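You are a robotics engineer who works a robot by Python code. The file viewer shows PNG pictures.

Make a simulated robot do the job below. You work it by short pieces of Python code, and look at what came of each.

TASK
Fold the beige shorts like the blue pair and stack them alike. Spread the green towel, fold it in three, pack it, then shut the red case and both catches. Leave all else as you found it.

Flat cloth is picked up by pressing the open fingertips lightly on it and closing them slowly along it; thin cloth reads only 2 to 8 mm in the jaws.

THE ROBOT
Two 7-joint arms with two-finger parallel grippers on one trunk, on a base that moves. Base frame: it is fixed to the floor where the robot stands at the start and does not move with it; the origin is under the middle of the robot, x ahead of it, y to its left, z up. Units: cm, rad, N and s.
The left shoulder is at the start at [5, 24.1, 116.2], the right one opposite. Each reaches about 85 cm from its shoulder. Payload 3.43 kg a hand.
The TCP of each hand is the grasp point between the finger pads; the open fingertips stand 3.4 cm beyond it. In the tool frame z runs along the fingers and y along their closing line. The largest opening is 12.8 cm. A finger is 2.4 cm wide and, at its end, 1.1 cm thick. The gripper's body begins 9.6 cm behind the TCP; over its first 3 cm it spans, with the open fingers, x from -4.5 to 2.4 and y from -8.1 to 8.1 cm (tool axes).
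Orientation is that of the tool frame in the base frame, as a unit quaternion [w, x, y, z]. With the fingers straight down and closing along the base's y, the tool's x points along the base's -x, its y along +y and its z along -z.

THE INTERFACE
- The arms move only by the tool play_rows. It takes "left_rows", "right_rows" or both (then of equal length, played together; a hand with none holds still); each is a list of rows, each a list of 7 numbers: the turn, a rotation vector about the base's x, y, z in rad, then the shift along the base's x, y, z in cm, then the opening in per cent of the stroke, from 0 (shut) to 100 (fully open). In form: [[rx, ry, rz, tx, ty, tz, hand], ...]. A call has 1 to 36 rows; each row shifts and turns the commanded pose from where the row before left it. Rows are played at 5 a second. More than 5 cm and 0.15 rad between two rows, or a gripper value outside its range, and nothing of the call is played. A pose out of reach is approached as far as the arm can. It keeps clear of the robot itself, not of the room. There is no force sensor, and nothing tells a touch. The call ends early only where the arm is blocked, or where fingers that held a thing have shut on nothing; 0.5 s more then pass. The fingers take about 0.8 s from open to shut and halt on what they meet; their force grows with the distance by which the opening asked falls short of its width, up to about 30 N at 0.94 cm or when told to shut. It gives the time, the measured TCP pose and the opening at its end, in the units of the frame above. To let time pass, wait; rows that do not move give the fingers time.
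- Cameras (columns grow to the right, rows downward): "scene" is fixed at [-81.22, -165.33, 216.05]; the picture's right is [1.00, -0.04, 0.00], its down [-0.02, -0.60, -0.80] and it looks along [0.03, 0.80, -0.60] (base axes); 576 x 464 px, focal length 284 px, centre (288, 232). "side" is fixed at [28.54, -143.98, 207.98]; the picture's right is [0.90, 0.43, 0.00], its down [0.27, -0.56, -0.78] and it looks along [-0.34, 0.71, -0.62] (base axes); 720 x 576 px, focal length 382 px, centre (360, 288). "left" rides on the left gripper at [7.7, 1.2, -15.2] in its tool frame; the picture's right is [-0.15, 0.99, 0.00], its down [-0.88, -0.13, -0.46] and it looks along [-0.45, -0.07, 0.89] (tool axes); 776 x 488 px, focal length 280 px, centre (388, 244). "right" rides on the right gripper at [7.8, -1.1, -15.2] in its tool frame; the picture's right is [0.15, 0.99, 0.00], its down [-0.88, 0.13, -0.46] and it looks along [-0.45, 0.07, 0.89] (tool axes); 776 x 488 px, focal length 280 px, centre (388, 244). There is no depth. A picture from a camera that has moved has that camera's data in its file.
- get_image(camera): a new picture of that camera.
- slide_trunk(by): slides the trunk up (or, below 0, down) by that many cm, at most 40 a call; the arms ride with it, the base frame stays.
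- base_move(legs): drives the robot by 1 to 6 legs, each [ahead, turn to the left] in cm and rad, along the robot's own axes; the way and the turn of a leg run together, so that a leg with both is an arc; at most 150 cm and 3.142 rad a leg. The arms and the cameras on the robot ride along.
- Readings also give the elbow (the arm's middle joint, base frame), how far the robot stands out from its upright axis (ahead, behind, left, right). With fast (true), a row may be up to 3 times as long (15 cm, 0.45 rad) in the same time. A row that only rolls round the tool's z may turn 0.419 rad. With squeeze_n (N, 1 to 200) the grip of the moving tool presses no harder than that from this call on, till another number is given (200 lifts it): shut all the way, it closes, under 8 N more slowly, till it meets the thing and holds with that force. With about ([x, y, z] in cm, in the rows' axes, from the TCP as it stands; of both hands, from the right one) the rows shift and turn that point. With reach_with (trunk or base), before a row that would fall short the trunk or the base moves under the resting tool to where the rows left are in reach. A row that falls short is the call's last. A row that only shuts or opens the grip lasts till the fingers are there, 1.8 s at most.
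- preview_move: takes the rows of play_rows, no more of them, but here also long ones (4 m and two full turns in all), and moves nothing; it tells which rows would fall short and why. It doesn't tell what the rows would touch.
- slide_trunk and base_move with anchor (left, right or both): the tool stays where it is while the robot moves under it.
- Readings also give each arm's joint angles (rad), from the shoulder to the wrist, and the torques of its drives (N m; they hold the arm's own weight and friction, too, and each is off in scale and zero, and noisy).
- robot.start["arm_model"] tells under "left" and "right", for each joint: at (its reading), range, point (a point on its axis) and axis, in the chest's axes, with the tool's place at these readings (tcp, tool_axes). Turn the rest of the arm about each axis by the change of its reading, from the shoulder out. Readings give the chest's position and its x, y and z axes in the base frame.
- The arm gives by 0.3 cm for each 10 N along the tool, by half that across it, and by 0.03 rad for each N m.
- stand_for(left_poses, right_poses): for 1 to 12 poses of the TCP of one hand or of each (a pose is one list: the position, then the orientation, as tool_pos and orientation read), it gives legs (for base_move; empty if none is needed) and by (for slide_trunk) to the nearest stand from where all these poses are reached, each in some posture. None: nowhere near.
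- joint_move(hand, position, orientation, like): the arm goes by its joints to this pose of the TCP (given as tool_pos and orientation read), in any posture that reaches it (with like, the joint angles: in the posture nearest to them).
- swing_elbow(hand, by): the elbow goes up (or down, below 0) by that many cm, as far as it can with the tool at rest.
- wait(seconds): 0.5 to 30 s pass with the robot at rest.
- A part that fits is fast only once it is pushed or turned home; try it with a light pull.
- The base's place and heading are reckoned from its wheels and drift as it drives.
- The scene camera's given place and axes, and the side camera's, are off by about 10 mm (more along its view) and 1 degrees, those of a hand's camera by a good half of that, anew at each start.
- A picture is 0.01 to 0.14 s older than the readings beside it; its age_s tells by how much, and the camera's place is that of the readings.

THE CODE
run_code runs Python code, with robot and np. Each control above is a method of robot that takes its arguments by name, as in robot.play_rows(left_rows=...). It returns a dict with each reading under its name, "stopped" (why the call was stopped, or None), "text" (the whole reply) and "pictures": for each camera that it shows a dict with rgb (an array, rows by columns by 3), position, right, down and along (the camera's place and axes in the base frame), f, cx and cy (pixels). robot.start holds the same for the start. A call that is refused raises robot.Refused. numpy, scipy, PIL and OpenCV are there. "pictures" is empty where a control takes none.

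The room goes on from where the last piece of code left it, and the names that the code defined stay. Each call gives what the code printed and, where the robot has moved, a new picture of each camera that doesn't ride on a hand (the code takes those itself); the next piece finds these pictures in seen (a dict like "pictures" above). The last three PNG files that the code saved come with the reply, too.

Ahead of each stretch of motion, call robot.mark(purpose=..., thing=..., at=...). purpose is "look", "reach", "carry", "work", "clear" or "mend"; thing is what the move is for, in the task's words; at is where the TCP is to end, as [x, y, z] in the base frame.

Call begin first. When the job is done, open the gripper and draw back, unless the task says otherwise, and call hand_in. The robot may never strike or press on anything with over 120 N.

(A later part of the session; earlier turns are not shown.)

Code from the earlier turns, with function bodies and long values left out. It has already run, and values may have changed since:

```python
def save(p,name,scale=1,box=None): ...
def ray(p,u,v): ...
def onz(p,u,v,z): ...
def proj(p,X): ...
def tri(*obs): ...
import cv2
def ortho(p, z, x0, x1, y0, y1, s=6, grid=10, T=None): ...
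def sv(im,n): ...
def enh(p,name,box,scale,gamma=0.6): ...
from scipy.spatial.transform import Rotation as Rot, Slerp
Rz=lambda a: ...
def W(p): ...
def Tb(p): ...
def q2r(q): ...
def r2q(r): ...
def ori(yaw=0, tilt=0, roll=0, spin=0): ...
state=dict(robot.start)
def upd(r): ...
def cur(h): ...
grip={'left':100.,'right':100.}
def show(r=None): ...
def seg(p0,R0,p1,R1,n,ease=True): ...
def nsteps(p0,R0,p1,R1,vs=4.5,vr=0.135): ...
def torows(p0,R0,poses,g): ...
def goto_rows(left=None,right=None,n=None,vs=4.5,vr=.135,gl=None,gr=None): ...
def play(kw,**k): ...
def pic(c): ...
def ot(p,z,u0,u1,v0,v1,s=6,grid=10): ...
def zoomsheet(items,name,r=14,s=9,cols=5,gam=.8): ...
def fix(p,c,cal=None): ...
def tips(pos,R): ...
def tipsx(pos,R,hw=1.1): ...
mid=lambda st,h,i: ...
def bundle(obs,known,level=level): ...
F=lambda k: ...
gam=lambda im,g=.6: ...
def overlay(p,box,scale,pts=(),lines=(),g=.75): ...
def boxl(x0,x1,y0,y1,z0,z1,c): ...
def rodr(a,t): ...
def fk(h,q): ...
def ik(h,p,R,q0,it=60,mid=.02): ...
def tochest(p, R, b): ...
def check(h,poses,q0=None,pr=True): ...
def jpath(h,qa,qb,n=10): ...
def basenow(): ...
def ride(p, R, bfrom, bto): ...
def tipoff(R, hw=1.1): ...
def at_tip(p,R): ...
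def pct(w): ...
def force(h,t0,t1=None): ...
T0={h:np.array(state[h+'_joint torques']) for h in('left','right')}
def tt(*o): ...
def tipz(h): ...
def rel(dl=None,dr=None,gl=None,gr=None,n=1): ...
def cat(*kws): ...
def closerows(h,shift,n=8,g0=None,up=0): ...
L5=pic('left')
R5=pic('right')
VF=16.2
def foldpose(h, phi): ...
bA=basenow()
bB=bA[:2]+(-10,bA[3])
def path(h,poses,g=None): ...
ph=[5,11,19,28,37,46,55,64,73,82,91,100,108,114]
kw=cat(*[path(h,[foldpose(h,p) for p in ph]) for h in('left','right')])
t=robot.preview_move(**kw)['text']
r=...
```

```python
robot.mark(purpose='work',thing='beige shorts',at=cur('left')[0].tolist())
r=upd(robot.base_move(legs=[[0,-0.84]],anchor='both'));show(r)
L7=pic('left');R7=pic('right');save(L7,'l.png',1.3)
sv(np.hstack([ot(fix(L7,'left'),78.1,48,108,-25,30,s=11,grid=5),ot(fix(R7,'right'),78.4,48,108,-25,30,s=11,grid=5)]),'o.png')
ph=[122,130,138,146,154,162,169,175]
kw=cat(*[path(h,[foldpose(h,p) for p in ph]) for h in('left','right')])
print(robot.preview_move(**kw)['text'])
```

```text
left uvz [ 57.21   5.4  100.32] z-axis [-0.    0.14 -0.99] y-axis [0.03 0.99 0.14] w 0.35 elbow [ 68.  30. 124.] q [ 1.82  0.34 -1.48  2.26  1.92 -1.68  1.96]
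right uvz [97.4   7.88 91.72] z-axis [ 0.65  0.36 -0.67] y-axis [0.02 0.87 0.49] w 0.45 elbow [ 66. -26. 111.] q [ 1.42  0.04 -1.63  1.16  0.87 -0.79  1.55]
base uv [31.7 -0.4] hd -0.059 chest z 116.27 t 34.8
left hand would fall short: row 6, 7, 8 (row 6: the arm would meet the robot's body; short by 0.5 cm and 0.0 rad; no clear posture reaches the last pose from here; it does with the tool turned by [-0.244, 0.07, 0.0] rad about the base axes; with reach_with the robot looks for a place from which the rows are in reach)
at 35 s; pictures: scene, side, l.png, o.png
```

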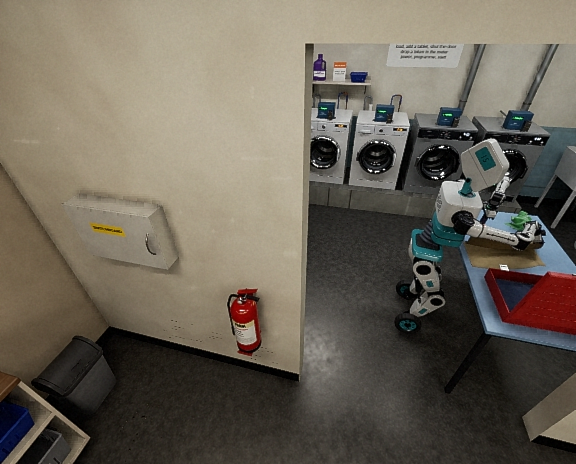

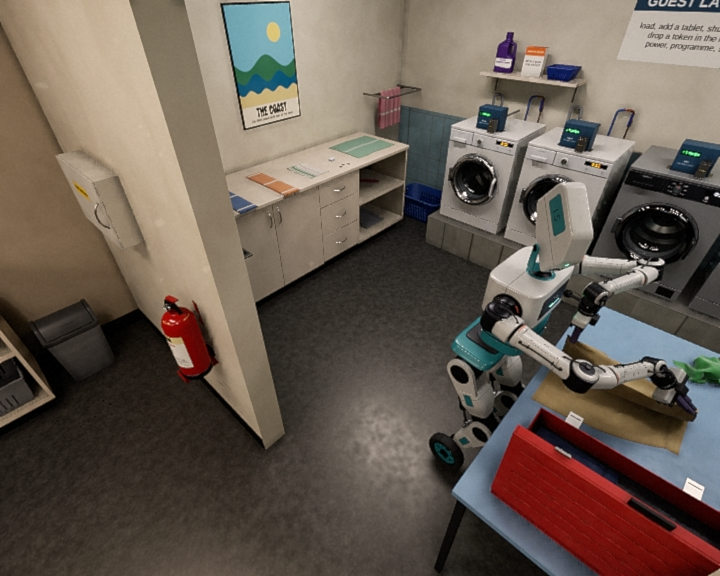

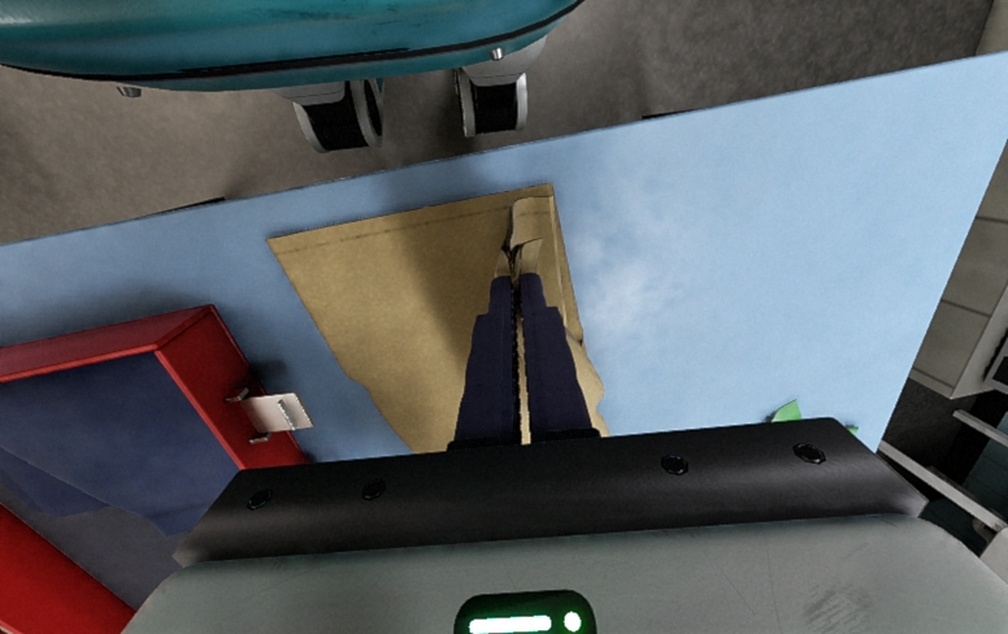

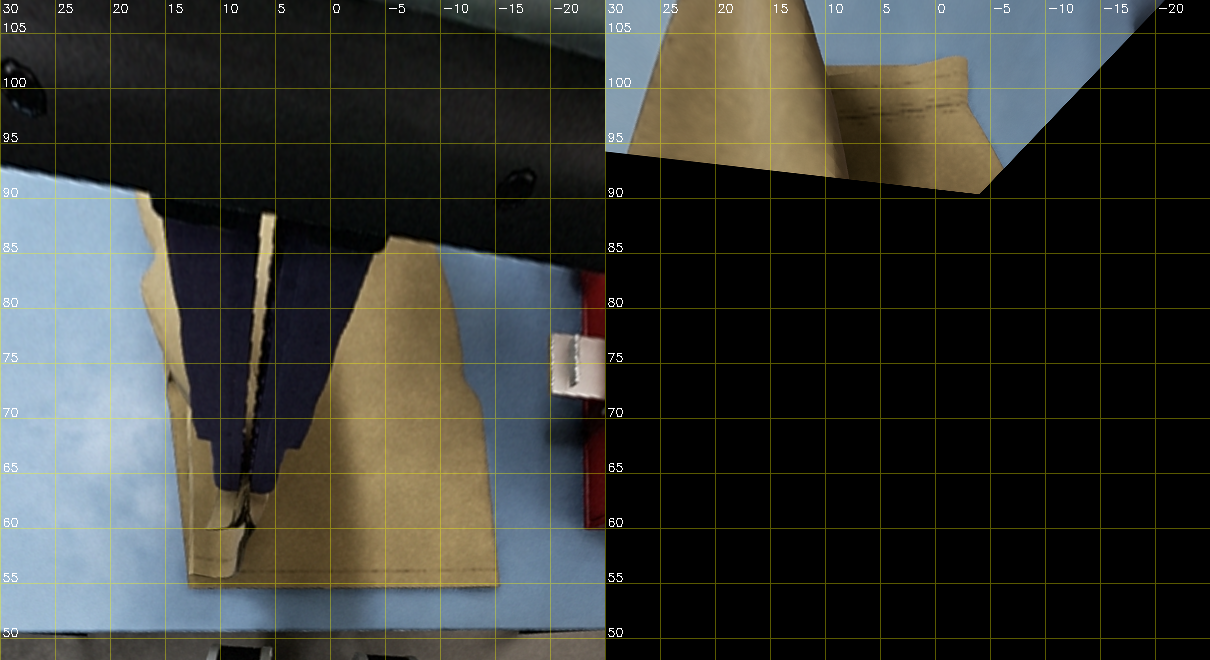

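```python
def foldpose2(h,phi,rollL=25,tiltL=-14):
    u,r0,r1,tilt,rollend={'left':(57.5,41.7-VF,25.0,0,rollL),'right':(99.0,30.5-VF,13.0,40,30)}[h]
    a=np.radians(phi)
    z=78.4+.78*r0*np.sin(a)+(2.0*(phi/180)**2)
    s=np.clip((phi-114)/55,0,1)
    R=ori(0,tiltL*s,8+(rollend-8)*s) if h=='left' else ori(0,40,30)
    off=Tb(3.4*R.apply([0,0,1])+(1.1*R.apply([1,0,0]) if tilt else 0))
    return np.array([u,VF+r1*np.cos(a),z])-off,R
ph=[122,130,138,146,154,162,169,175,179]
for rl,tl in((28,-15),(22,-15),(20,-8),(12,0)):
    kw=cat(*[path(h,[foldpose2(h,p,rl,tl) for p in ph]) for h in('left','right')])
    t=robot.preview_move(**kw)['text'];print(rl,tl,t)
    if 'every row' in t:
        robot.mark(purpose='work',thing='beige shorts',at=W(foldpose2('left',179,rl,tl)[0]).tolist())
        r=play(kw);show(r);break
L8=pic('left');R8=pic('right');save(L8,'l.png',1.3);save(R8,'r.png',1.3)
save(pic('side'),'d.png',4,(480,290,720,500))
```

```text
28 -15 left hand would fall short: row 7, 8 (row 7: the arm would meet the robot's body; short by 2.5 cm and 0.052 rad; no clear posture reaches the last pose from here; it does with the tool turned by [-0.244, 0.052, 0.052] rad about the base axes; with reach_with the robot looks for a place from which the rows are in reach)
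22 -15 every row is in reach
left uvz [ 58.41 -10.04  83.74] z-axis [-0.26  0.36 -0.9 ] y-axis [-0.    0.93  0.38] w 0.35 elbow [ 66.  10. 112.] q [ 1.45 -0.32 -1.83  1.3   1.83 -1.67  1.72]
right uvz [97.61  1.46 83.42] z-axis [ 0.64  0.38 -0.66] y-axis [0.   0.87 0.5 ] w 0.45 elbow [ 64. -30. 107.] q [ 1.27  0.19 -1.67  1.18  0.77 -0.61  1.54]
base uv [31.7 -0.4] hd -0.059 chest z 116.24 t 37.3
at 38 s; pictures: scene, side, l.png, r.png, d.png
```

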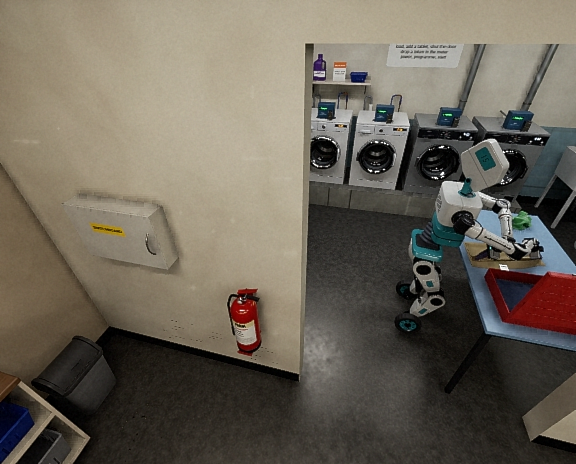

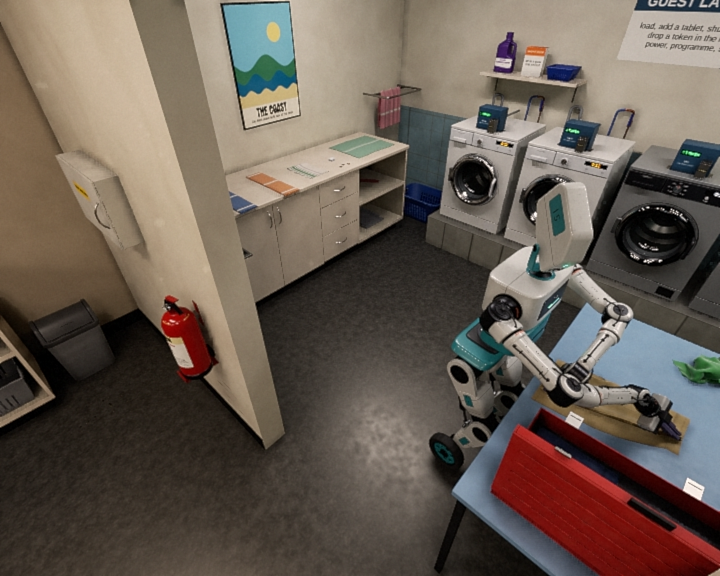

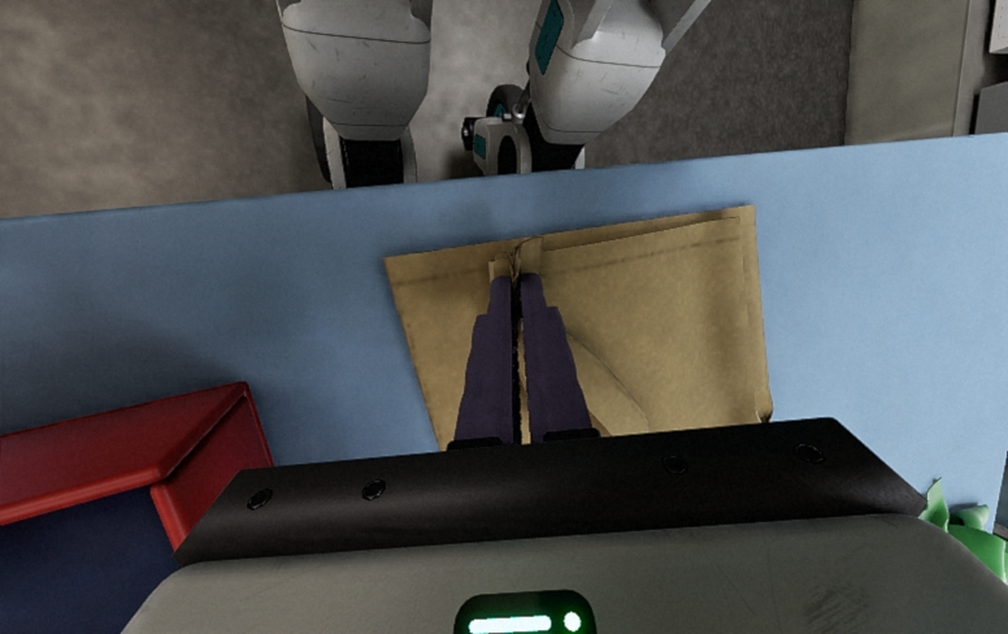

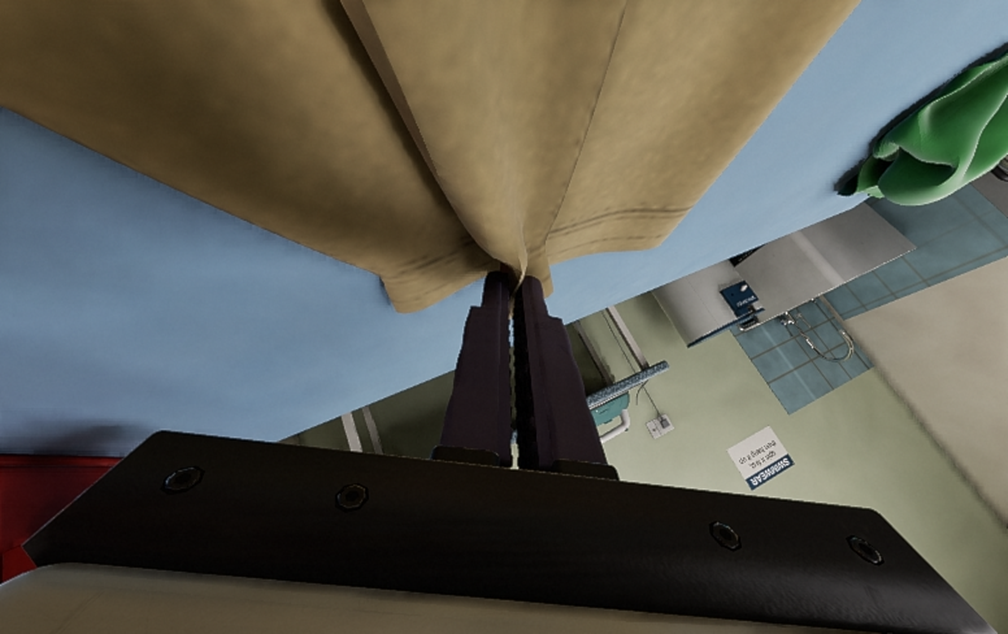

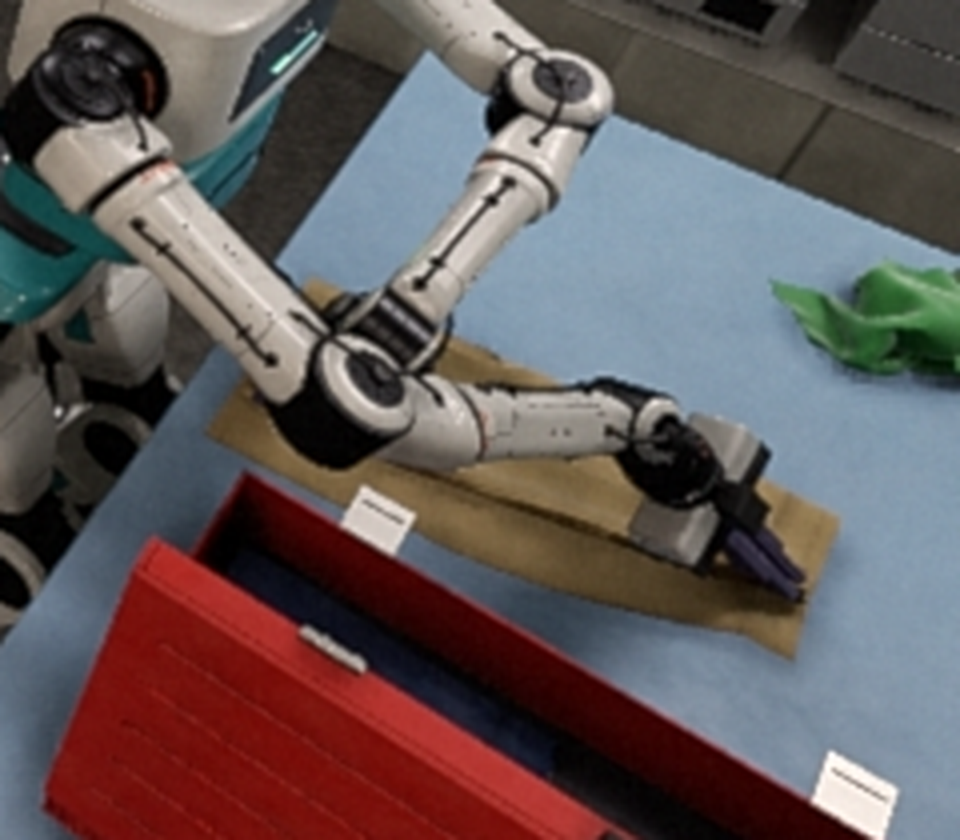

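```python
D8=pic('side');S8=pic('scene')
sv(np.hstack([ot(fix(L8,'left'),79,48,108,-20,22,s=11,grid=5),ot(fix(R8,'right'),79.3,48,108,-20,22,s=11,grid=5),ot(fix(D8,'side'),79.3,48,108,-20,22,s=11,grid=5)]),'o.png')
enh(L8,'l.png',(270,130,620,350),3.4,.8)
enh(S8,'s.png',(455,225,565,285),10,.8)
```

```text
at 38 s; pictures: o.png, l.png, s.png
```

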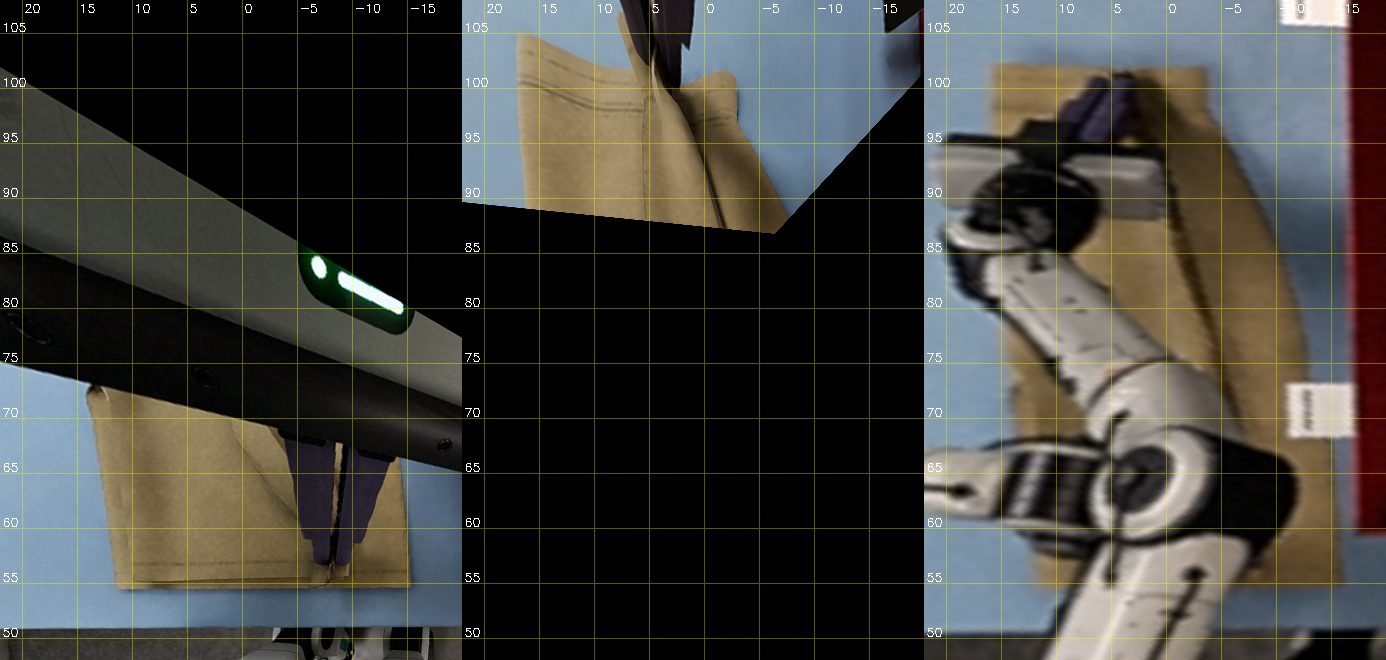

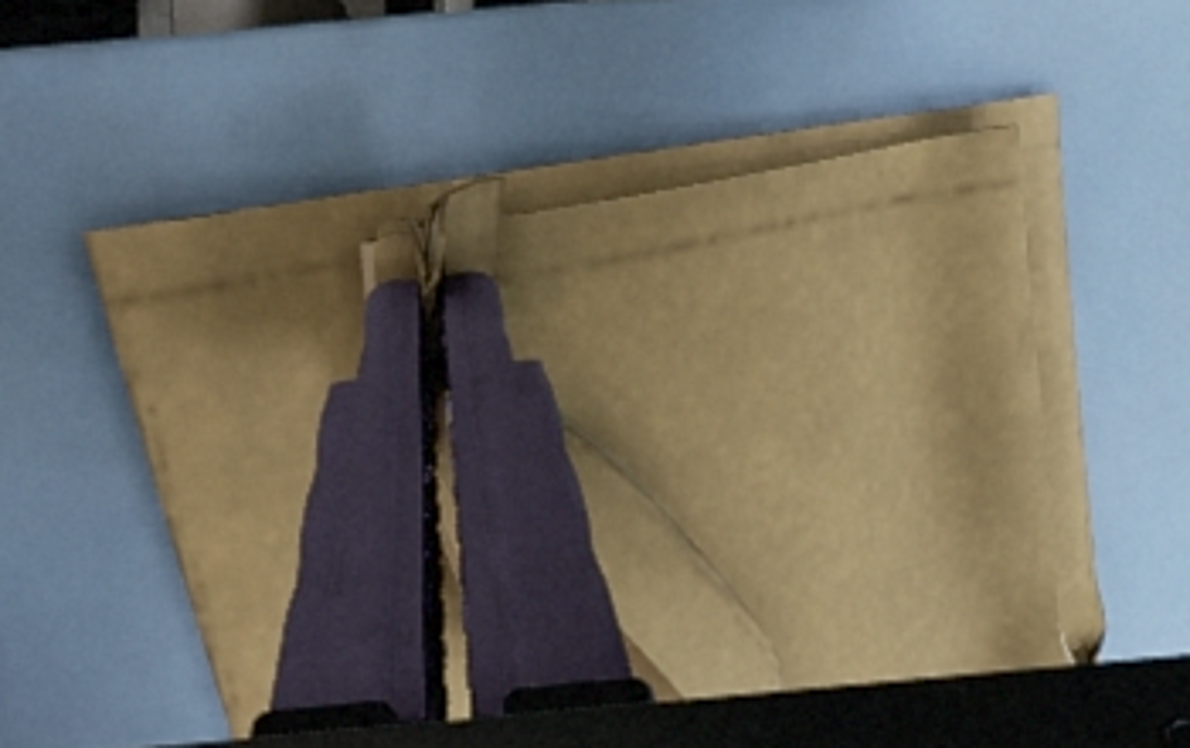

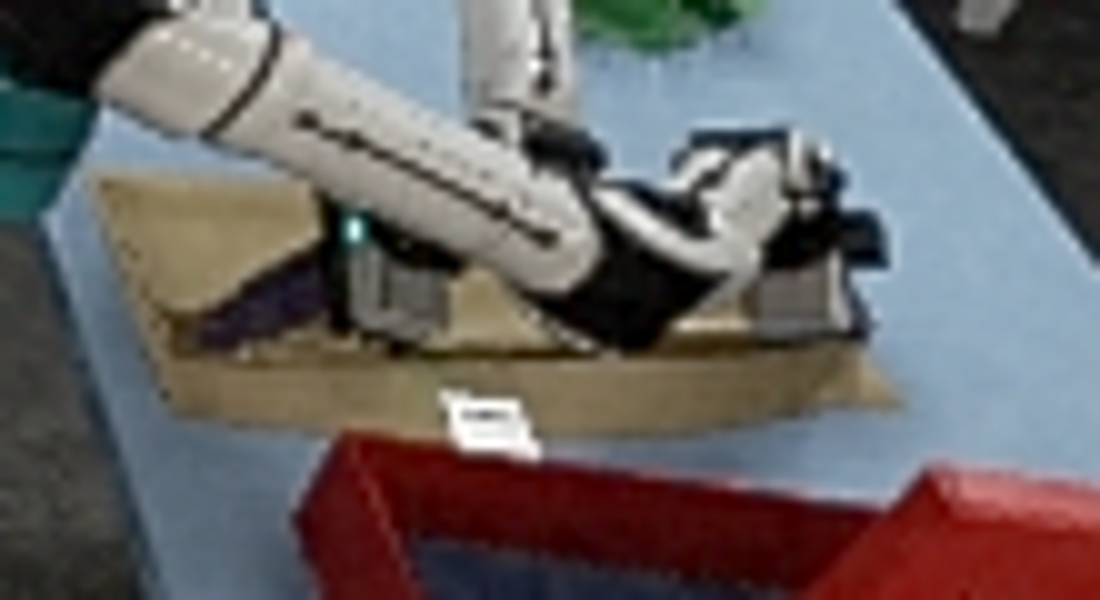

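```python
def tp(p,R,tilted=False):
    off=Tb(3.4*R.apply([0,0,1])+(1.1*R.apply([1,0,0]) if tilted else 0));return (np.array(p,float)-off,R)
LP=[tp([57.5,-8.8,80.7],ori(0,-14,18)),tp([57.5,-8.8,80.7],ori(0,-12,13)),tp([57.5,-9.3,80.6],ori(0,-10,8)),tp([57.5,-10.5,80.4],ori(0,-8,3)),tp([57.5,-12,80.3],ori(0,-6,-1)),tp([57.5,-13.8,80.3],ori(0,-5,-5)),tp([57.5,-15.3,80.6],ori(0,-4,-9)),tp([57.5,-16,82],ori(0,-3,-12)),tp([58,-15,85.5],ori(0,0,-12)),tp([59,-12.5,89],ori(0,3,-10)),tp([60,-9.5,92],ori(0,5,-7))]
RP=[tp([99,3.2,80.6],ori(0,40,25),1),tp([99,3.2,80.7],ori(0,40,20),1),tp([99,2.7,80.7],ori(0,40,15),1),tp([99,1.3,80.5],ori(0,40,10),1),tp([99,-.4,80.5],ori(0,40,6),1),tp([99,-2.2,80.5],ori(0,40,3),1),tp([99,-4,80.8],ori(0,39,0),1),tp([98.7,-5.5,82.2],ori(0,36,0),1),tp([97.5,-6.5,85.5],ori(0,31,0),1),tp([95.5,-7,89],ori(0,25,0),1),tp([93,-7,92],ori(0,19,0),1)]
g=[pct(2),pct(4)]+[pct(5)]*9
kw=cat(path('left',LP,g),path('right',RP,g))
t=robot.preview_move(**kw)['text'];print(t)
if 'every row' in t:
    robot.mark(purpose='clear',thing='beige shorts',at=W(LP[-1][0]).tolist())
    r=play(kw);show(r)
    L9=pic('left');R9=pic('right');D9=pic('side');save(L9,'l.png',1.3);save(R9,'r.png',1.3)
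    sv(np.hstack([ot(fix(L9,'left'),78.8,48,108,-20,22,s=11,grid=5),ot(fix(R9,'right'),79,48,108,-20,22,s=11,grid=5),ot(fix(D9,'side'),79,48,108,-20,22,s=11,grid=5)]),'o.png')
```

```text
every row is in reach
left uvz [59.66 -9.03 95.39] z-axis [ 0.08 -0.12 -0.99] y-axis [ 0.    0.99 -0.12] w 5.03 elbow [ 69.  22. 120.] q [ 1.7   0.06 -1.59  2.03  1.55 -1.43  2.04]
right uvz [93.03 -6.91 95.51] z-axis [ 0.33  0.   -0.95] y-axis [-0.  1.  0.] w 4.95 elbow [ 66. -30. 118.] q [ 1.62  0.18 -1.62  1.18  1.36 -1.36  0.96]
base uv [31.7 -0.4] hd -0.059 chest z 116.53 t 40.8
at 41 s; pictures: scene, side, l.png, r.png, o.png
```

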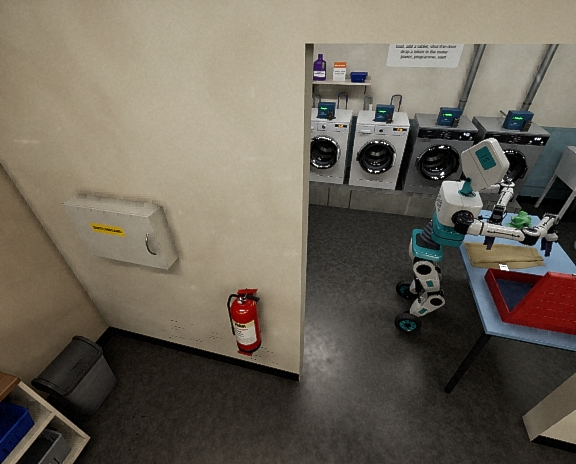

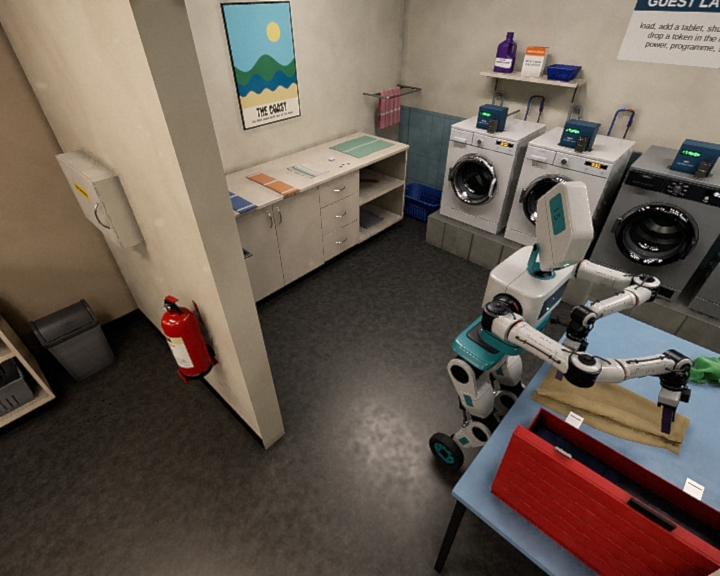

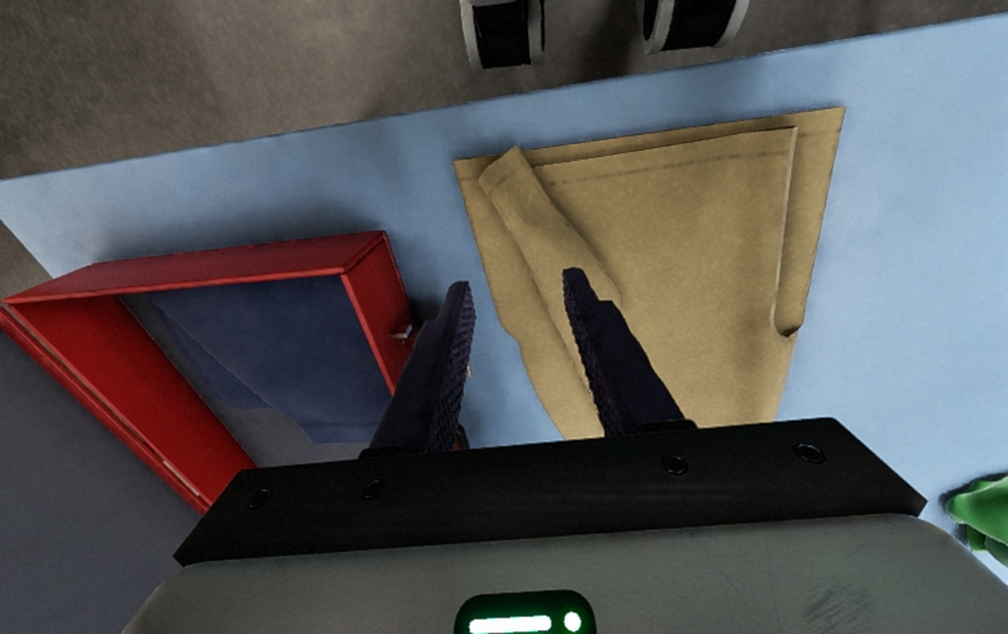

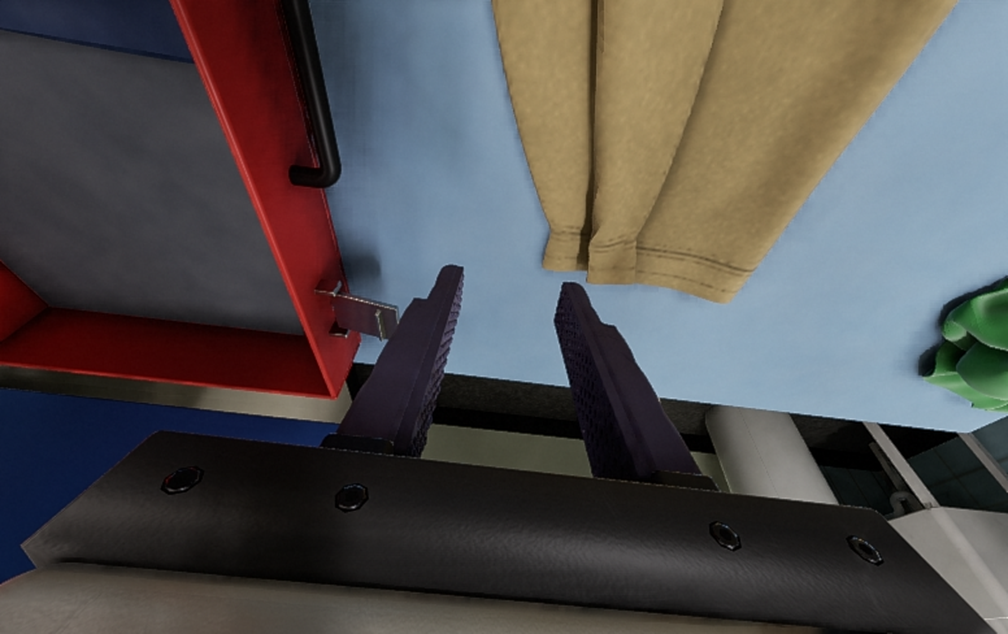

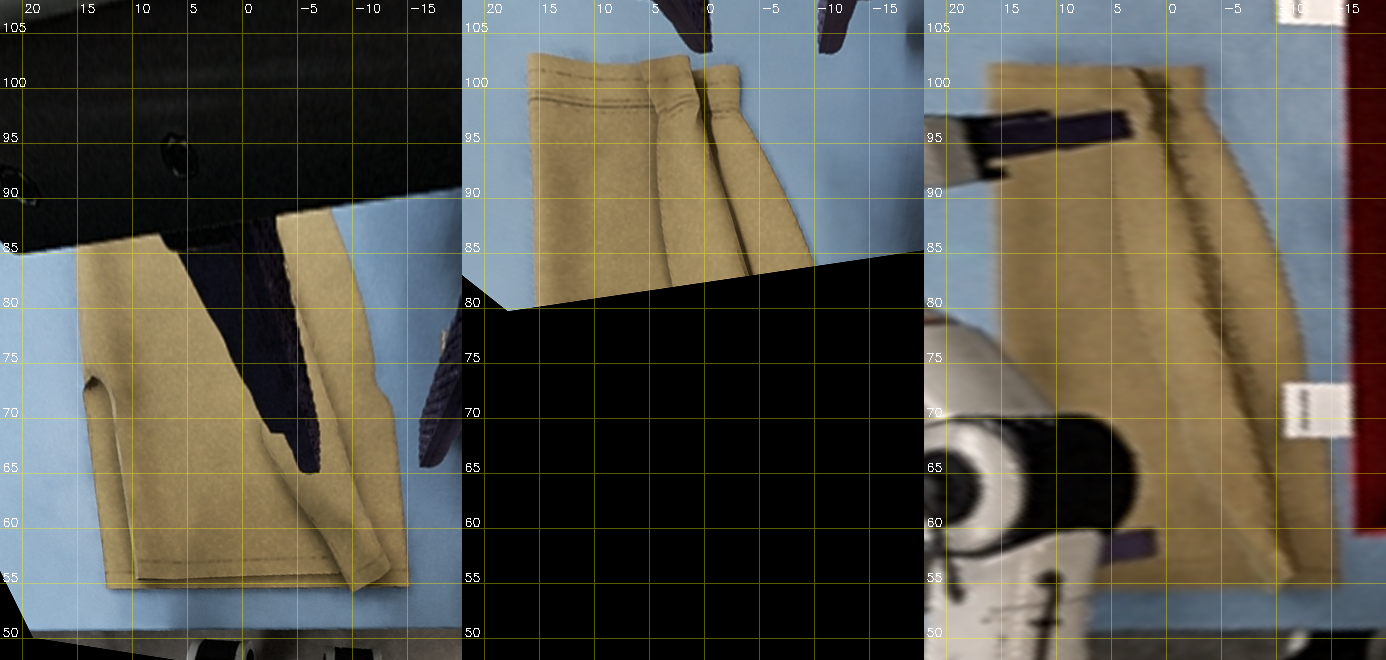

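```python
FL9,FR9,FD9=fix(L9,'left'),fix(R9,'right'),fix(D9,'side')
def contrast(im,lo=2,hi=98):
    a,b=np.percentile(im,[lo,hi]);return ((im.astype(float)-a)/(b-a)*255).clip(0,255).astype('uint8')
def sharp(im,k=1.5,s=9):
    f=im.astype('float32');return (f+k*(f-cv2.GaussianBlur(f,(0,0),s))).clip(0,255).astype('uint8')
sv(np.hstack([sharp(ot(FL9,79.6,50,78,-18,10,s=24,grid=2)),sharp(ot(FR9,79.6,77,105,-14,14,s=24,grid=2))]),'o.png')
enh(L9,'l.png',(330,70,680,350),3.5,.9)
sv(sharp(overlay(FD9,(520,340,700,470),7,g=.9)),'d.png')
```

```text
at 41 s; pictures: o.png, l.png, d.png
```

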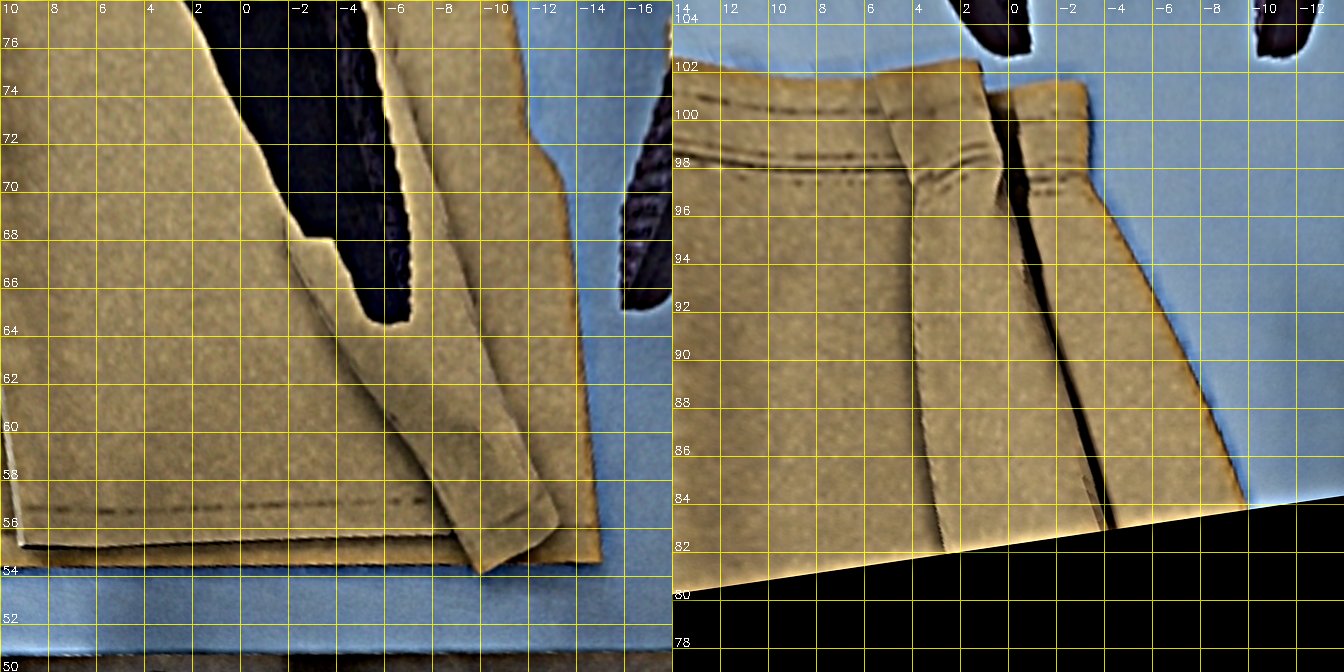

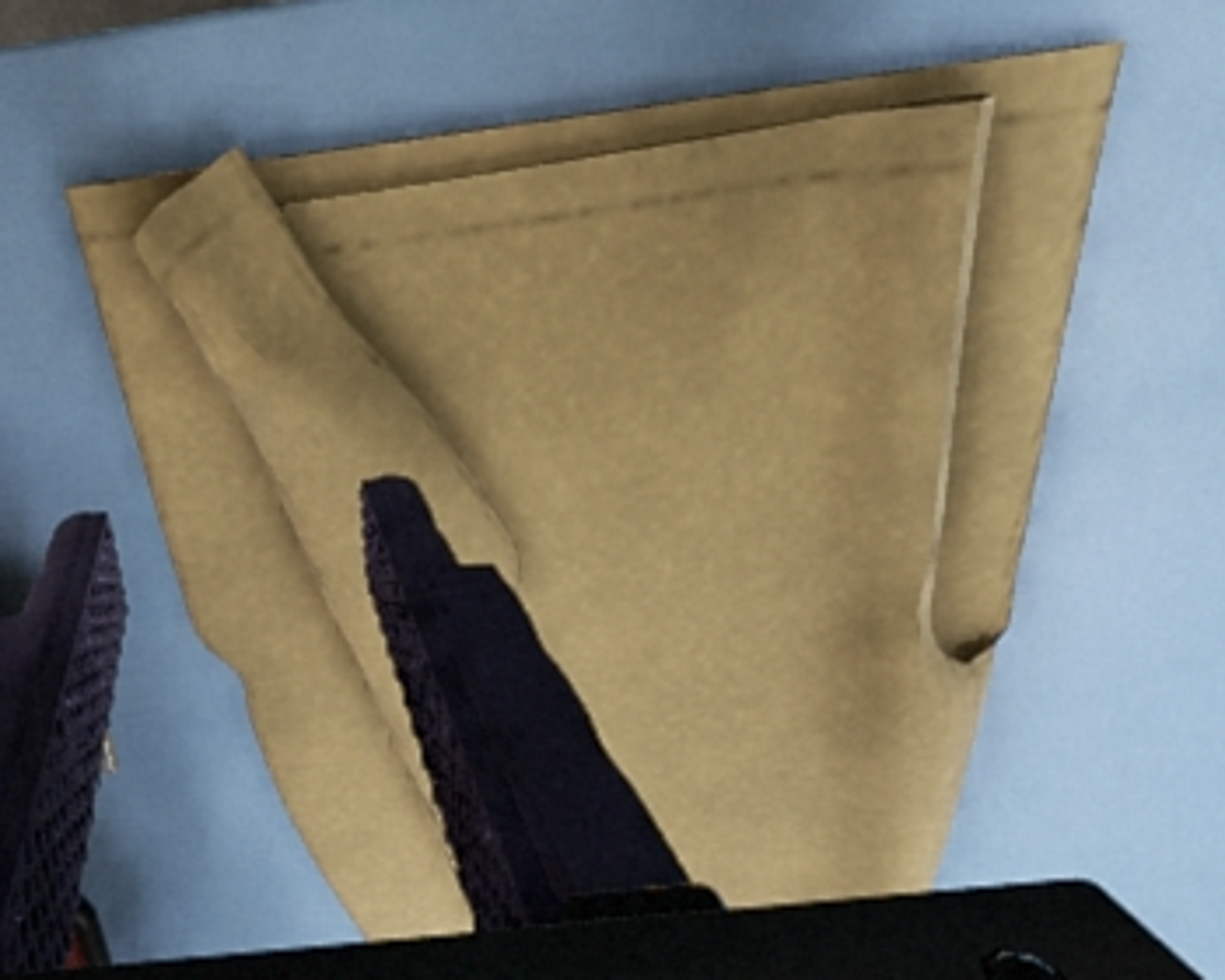

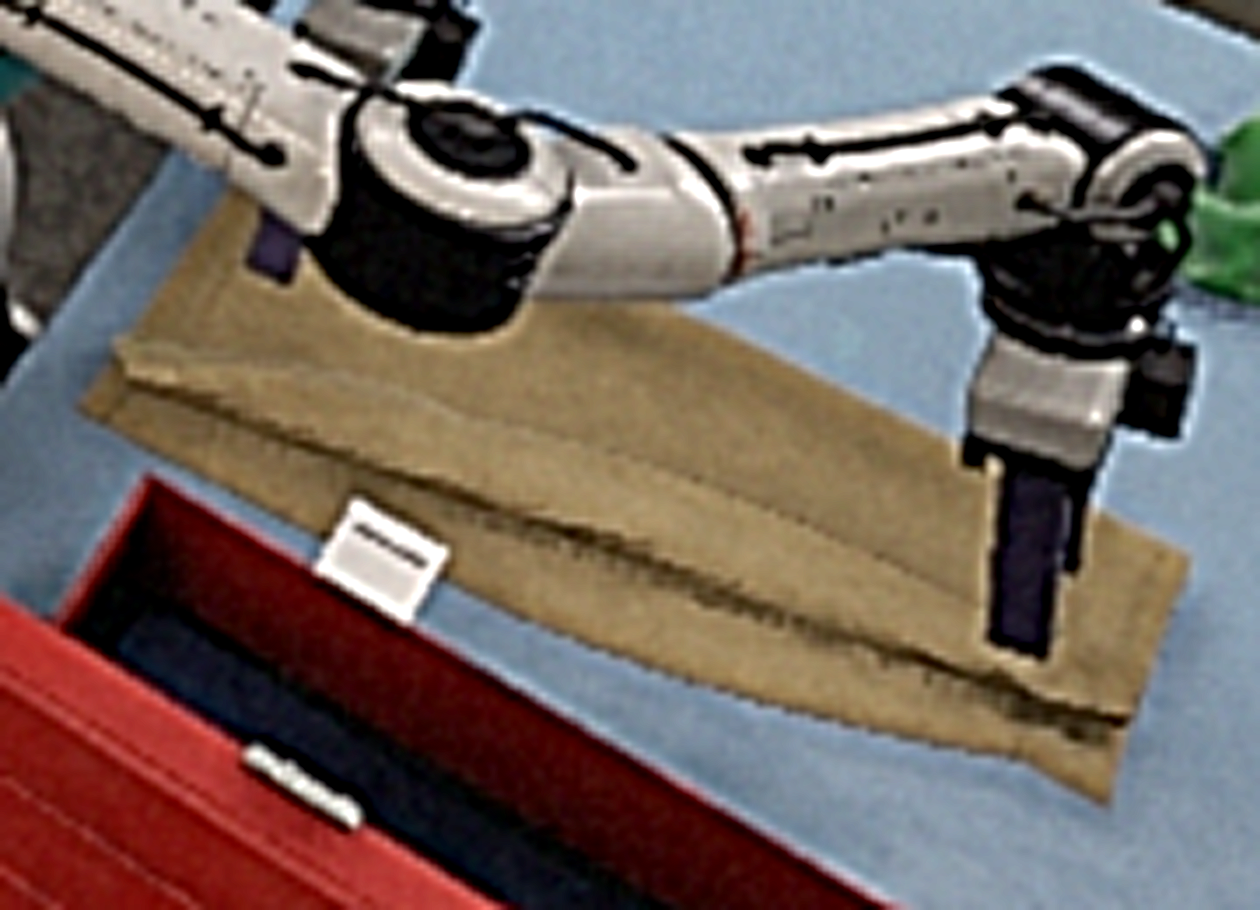

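```python
def via(h,wps,vs=4.2,vr=.13,n=None):
    # smooth path through waypoints [(p table, R)], returns list of poses
    p0,R0=cur(h);ps=[Tb(p0)]+[np.array(w[0],float) for w in wps];Rs=[R0]+[w[1] for w in wps]
    d=[max(np.linalg.norm(ps[i+1]-ps[i])/vs,(Rs[i+1]*Rs[i].inv()).magnitude()/vr,1e-3) for i in range(len(wps))]
    s=np.r_[0,np.cumsum(d)]
    from scipy.interpolate import PchipInterpolator
    f=PchipInterpolator(s,np.array(ps));sl=Slerp(s,Rot.concatenate(Rs))
    if n is None: n=max(2,int(np.ceil(s[-1]*1.25)))
    t=np.arange(1,n+1)/n;t=np.minimum(1,.6*t+.4*(3*t*t-2*t**3))*s[-1]
    return [(f(x),sl(x)) for x in t]
def move(left=None,right=None,gl=None,gr=None,vs=4.2,vr=.13,n=None,gfrac=.7):
    tg={h:w for h,w in(('left',left),('right',right)) if w}
    if n is None: n=max(len(via(h,w,vs,vr)) for h,w in tg.items())
    while True:
        kw={}
        for h,w in tg.items():
            g1={'left':gl,'right':gr}[h];g1=grip[h] if g1 is None else g1
            g=grip[h]+(g1-grip[h])*np.clip(np.arange(1,n+1)/(n*gfrac),0,1)
            kw.update(path(h,via(h,w,vs,vr,n),g))
        A=np.vstack([np.array(v) for v in kw.values()])
        if np.linalg.norm(A[:,3:6],axis=1).max()<4.95 and np.linalg.norm(A[:,:3],axis=1).max()<.149: return kw
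        n+=1
def go(kw,purpose,thing,h=None,**k):
    t=robot.preview_move(**kw)['text']
    if 'every row' not in t: print('NOT PLAYED:',t);return None
    h=h or ('right' if 'right_rows' in kw else 'left')
    robot.mark(purpose=purpose,thing=thing,at=(cur(h)[0]+np.array(kw[h+'_rows'])[:,3:6].sum(0)).tolist())
    r=play(kw,**k);show(r);return r
kw=move(left=[at_tip([63.5,-1.5,85],ori()),at_tip([64,-.7,80.6],ori())],right=[at_tip([89.5,4.5,85],ori(0,12)),at_tip([89,6.2,80.8],ori(0,12))],gl=0,gr=0,vs=3.5)
r=go(kw,'mend','beige shorts')
if r:
    T0={h:np.array(state[h+'_joint torques']) for h in('left','right')}
    r=play(rel([0,0,-1.7],[0,0,-1.8],n=3))
    for h in('left','right'): print(h,tipz(h),force(h,T0[h]))
    save(pic('left'),'l.png',1.3);save(pic('right'),'r.png',1.3)
```

```text
left uvz [63.97 -0.72 84.04] z-axis [ 0.  0. -1.] y-axis [0. 1. 0.] w 0.0 elbow [ 69.  28. 114.] q [ 1.53  0.27 -1.82  2.    1.42 -1.35  1.8 ]
right uvz [89.36  6.16 84.39] z-axis [ 0.2  -0.   -0.98] y-axis [ 0.  1. -0.] w 0.0 elbow [ 65. -16. 112.] q [ 1.43 -0.27 -1.66  0.7   1.36 -1.31  0.96]
base uv [31.7 -0.4] hd -0.059 chest z 116.17 t 43.1
left [64.03 -0.7  78.91] [-0.1  0.8 -0.1]
right [88.99  6.14 79.07] [-0.1  1.4 -1.1]
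at 44 s; pictures: scene, side, l.png, r.png
```

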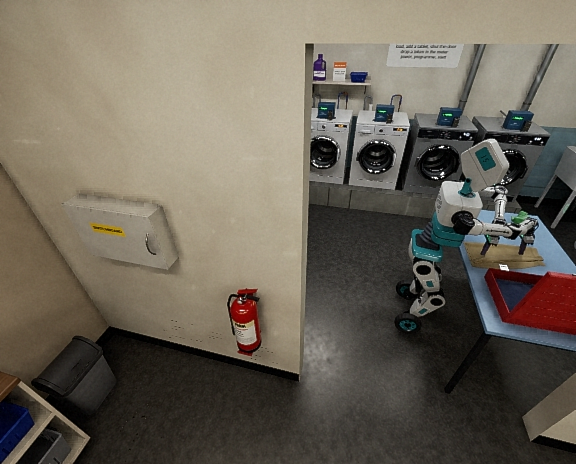

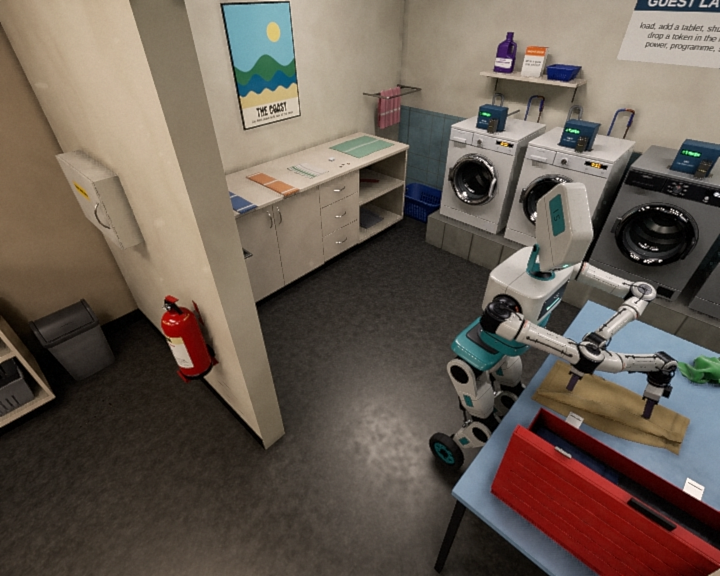

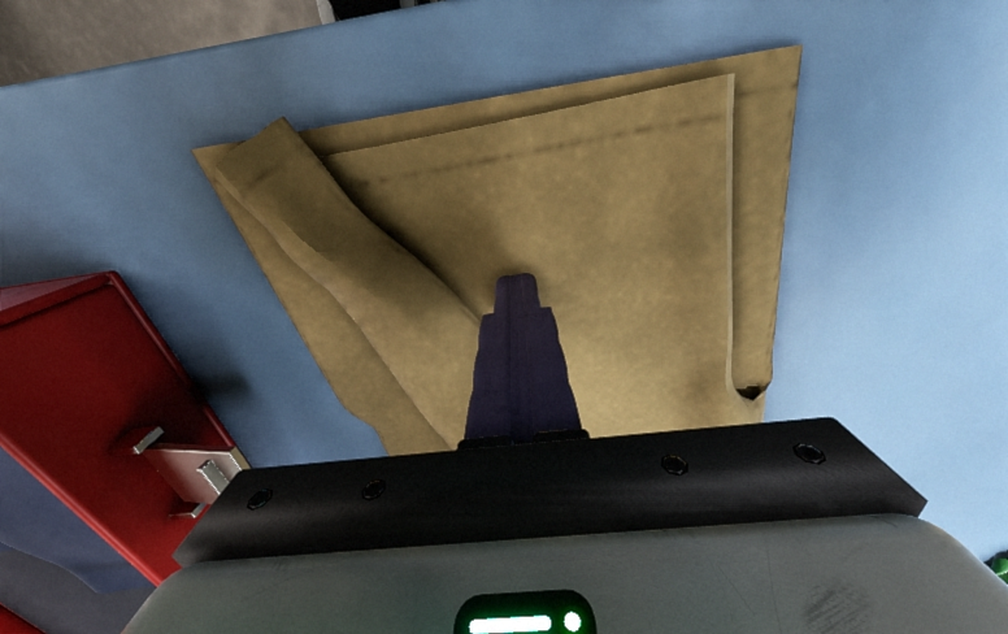

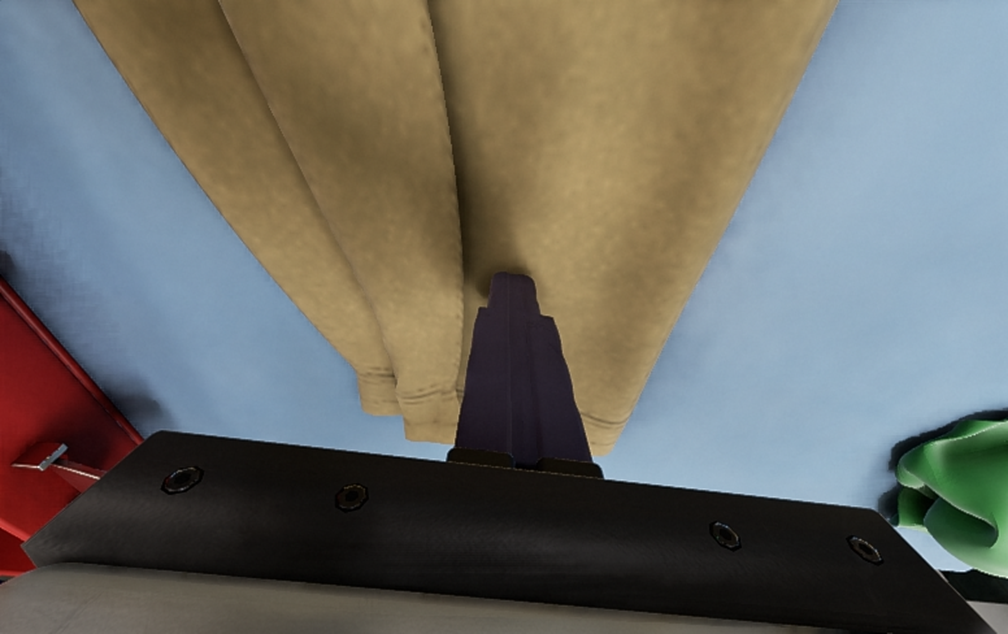

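```python
T0={h:np.array(state[h+'_joint torques']) for h in('left','right')}
r=play(rel([0,0,-.55],[0,0,-.55],n=1))
for h in('left','right'): print(h,tipz(h),force(h,T0[h]))
```

```text
left [64.02 -0.71 78.49] [-0.2 -0.3 -2.1]
right [88.97  6.15 78.62] [-0.1 -0.6 -1.1]
at 45 s; pictures: scene, side
```

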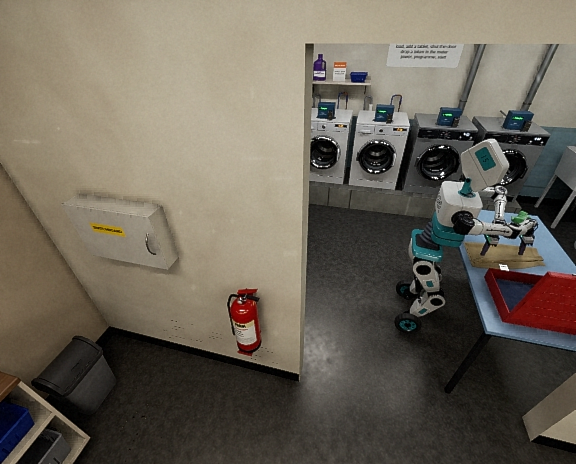

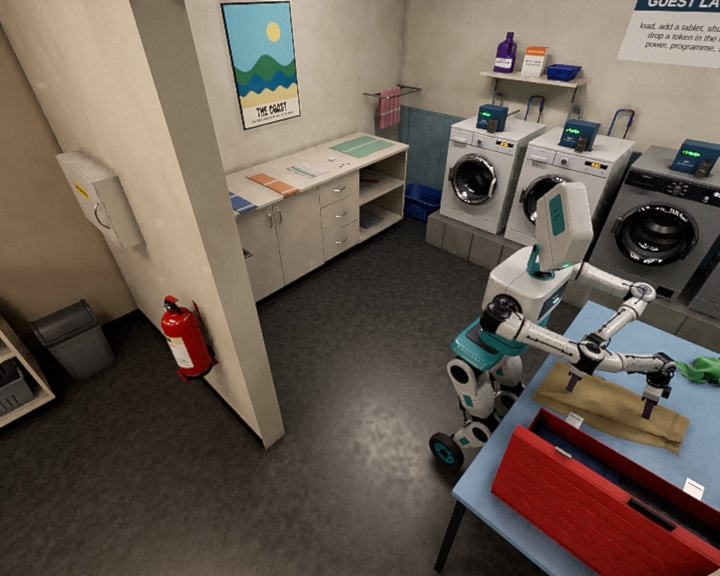

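```python
kw=cat(rel([0,0,-.08],[0,0,-.08]),rel([0,-3.5,0],[0,-3.5,0],gl=pct(7),gr=pct(7),n=8))
robot.mark(purpose='mend',thing='beige shorts',at=(cur('right')[0]+W([0,-3.5,0])).tolist())
r=play(kw);show(r)
for h in('left','right'): print(h,tipz(h),force(h,T0[h]))
save(pic('left'),'l.png',1.3);save(pic('right'),'r.png',1.3)
```

```text
left uvz [64.06 -4.16 81.87] z-axis [-0.  0. -1.] y-axis [0. 1. 0.] w 6.9 elbow [ 69.  24. 113.] q [ 1.47  0.15 -1.83  1.87  1.4  -1.34  1.8 ]
right uvz [89.27  2.77 82.18] z-axis [ 0.2   0.   -0.98] y-axis [-0.  1.  0.] w 7.05 elbow [ 66. -20. 111.] q [ 1.41 -0.14 -1.71  0.85  1.36 -1.26  0.99]
base uv [31.7 -0.4] hd -0.059 chest z 116.19 t 47.1
left [64.05 -4.14 78.47] [-0.4 -3.9 -6.3]
right [88.89  2.78 78.63] [ 0.6 -1.6 -2.1]
at 47 s; pictures: scene, side, l.png, r.png
```

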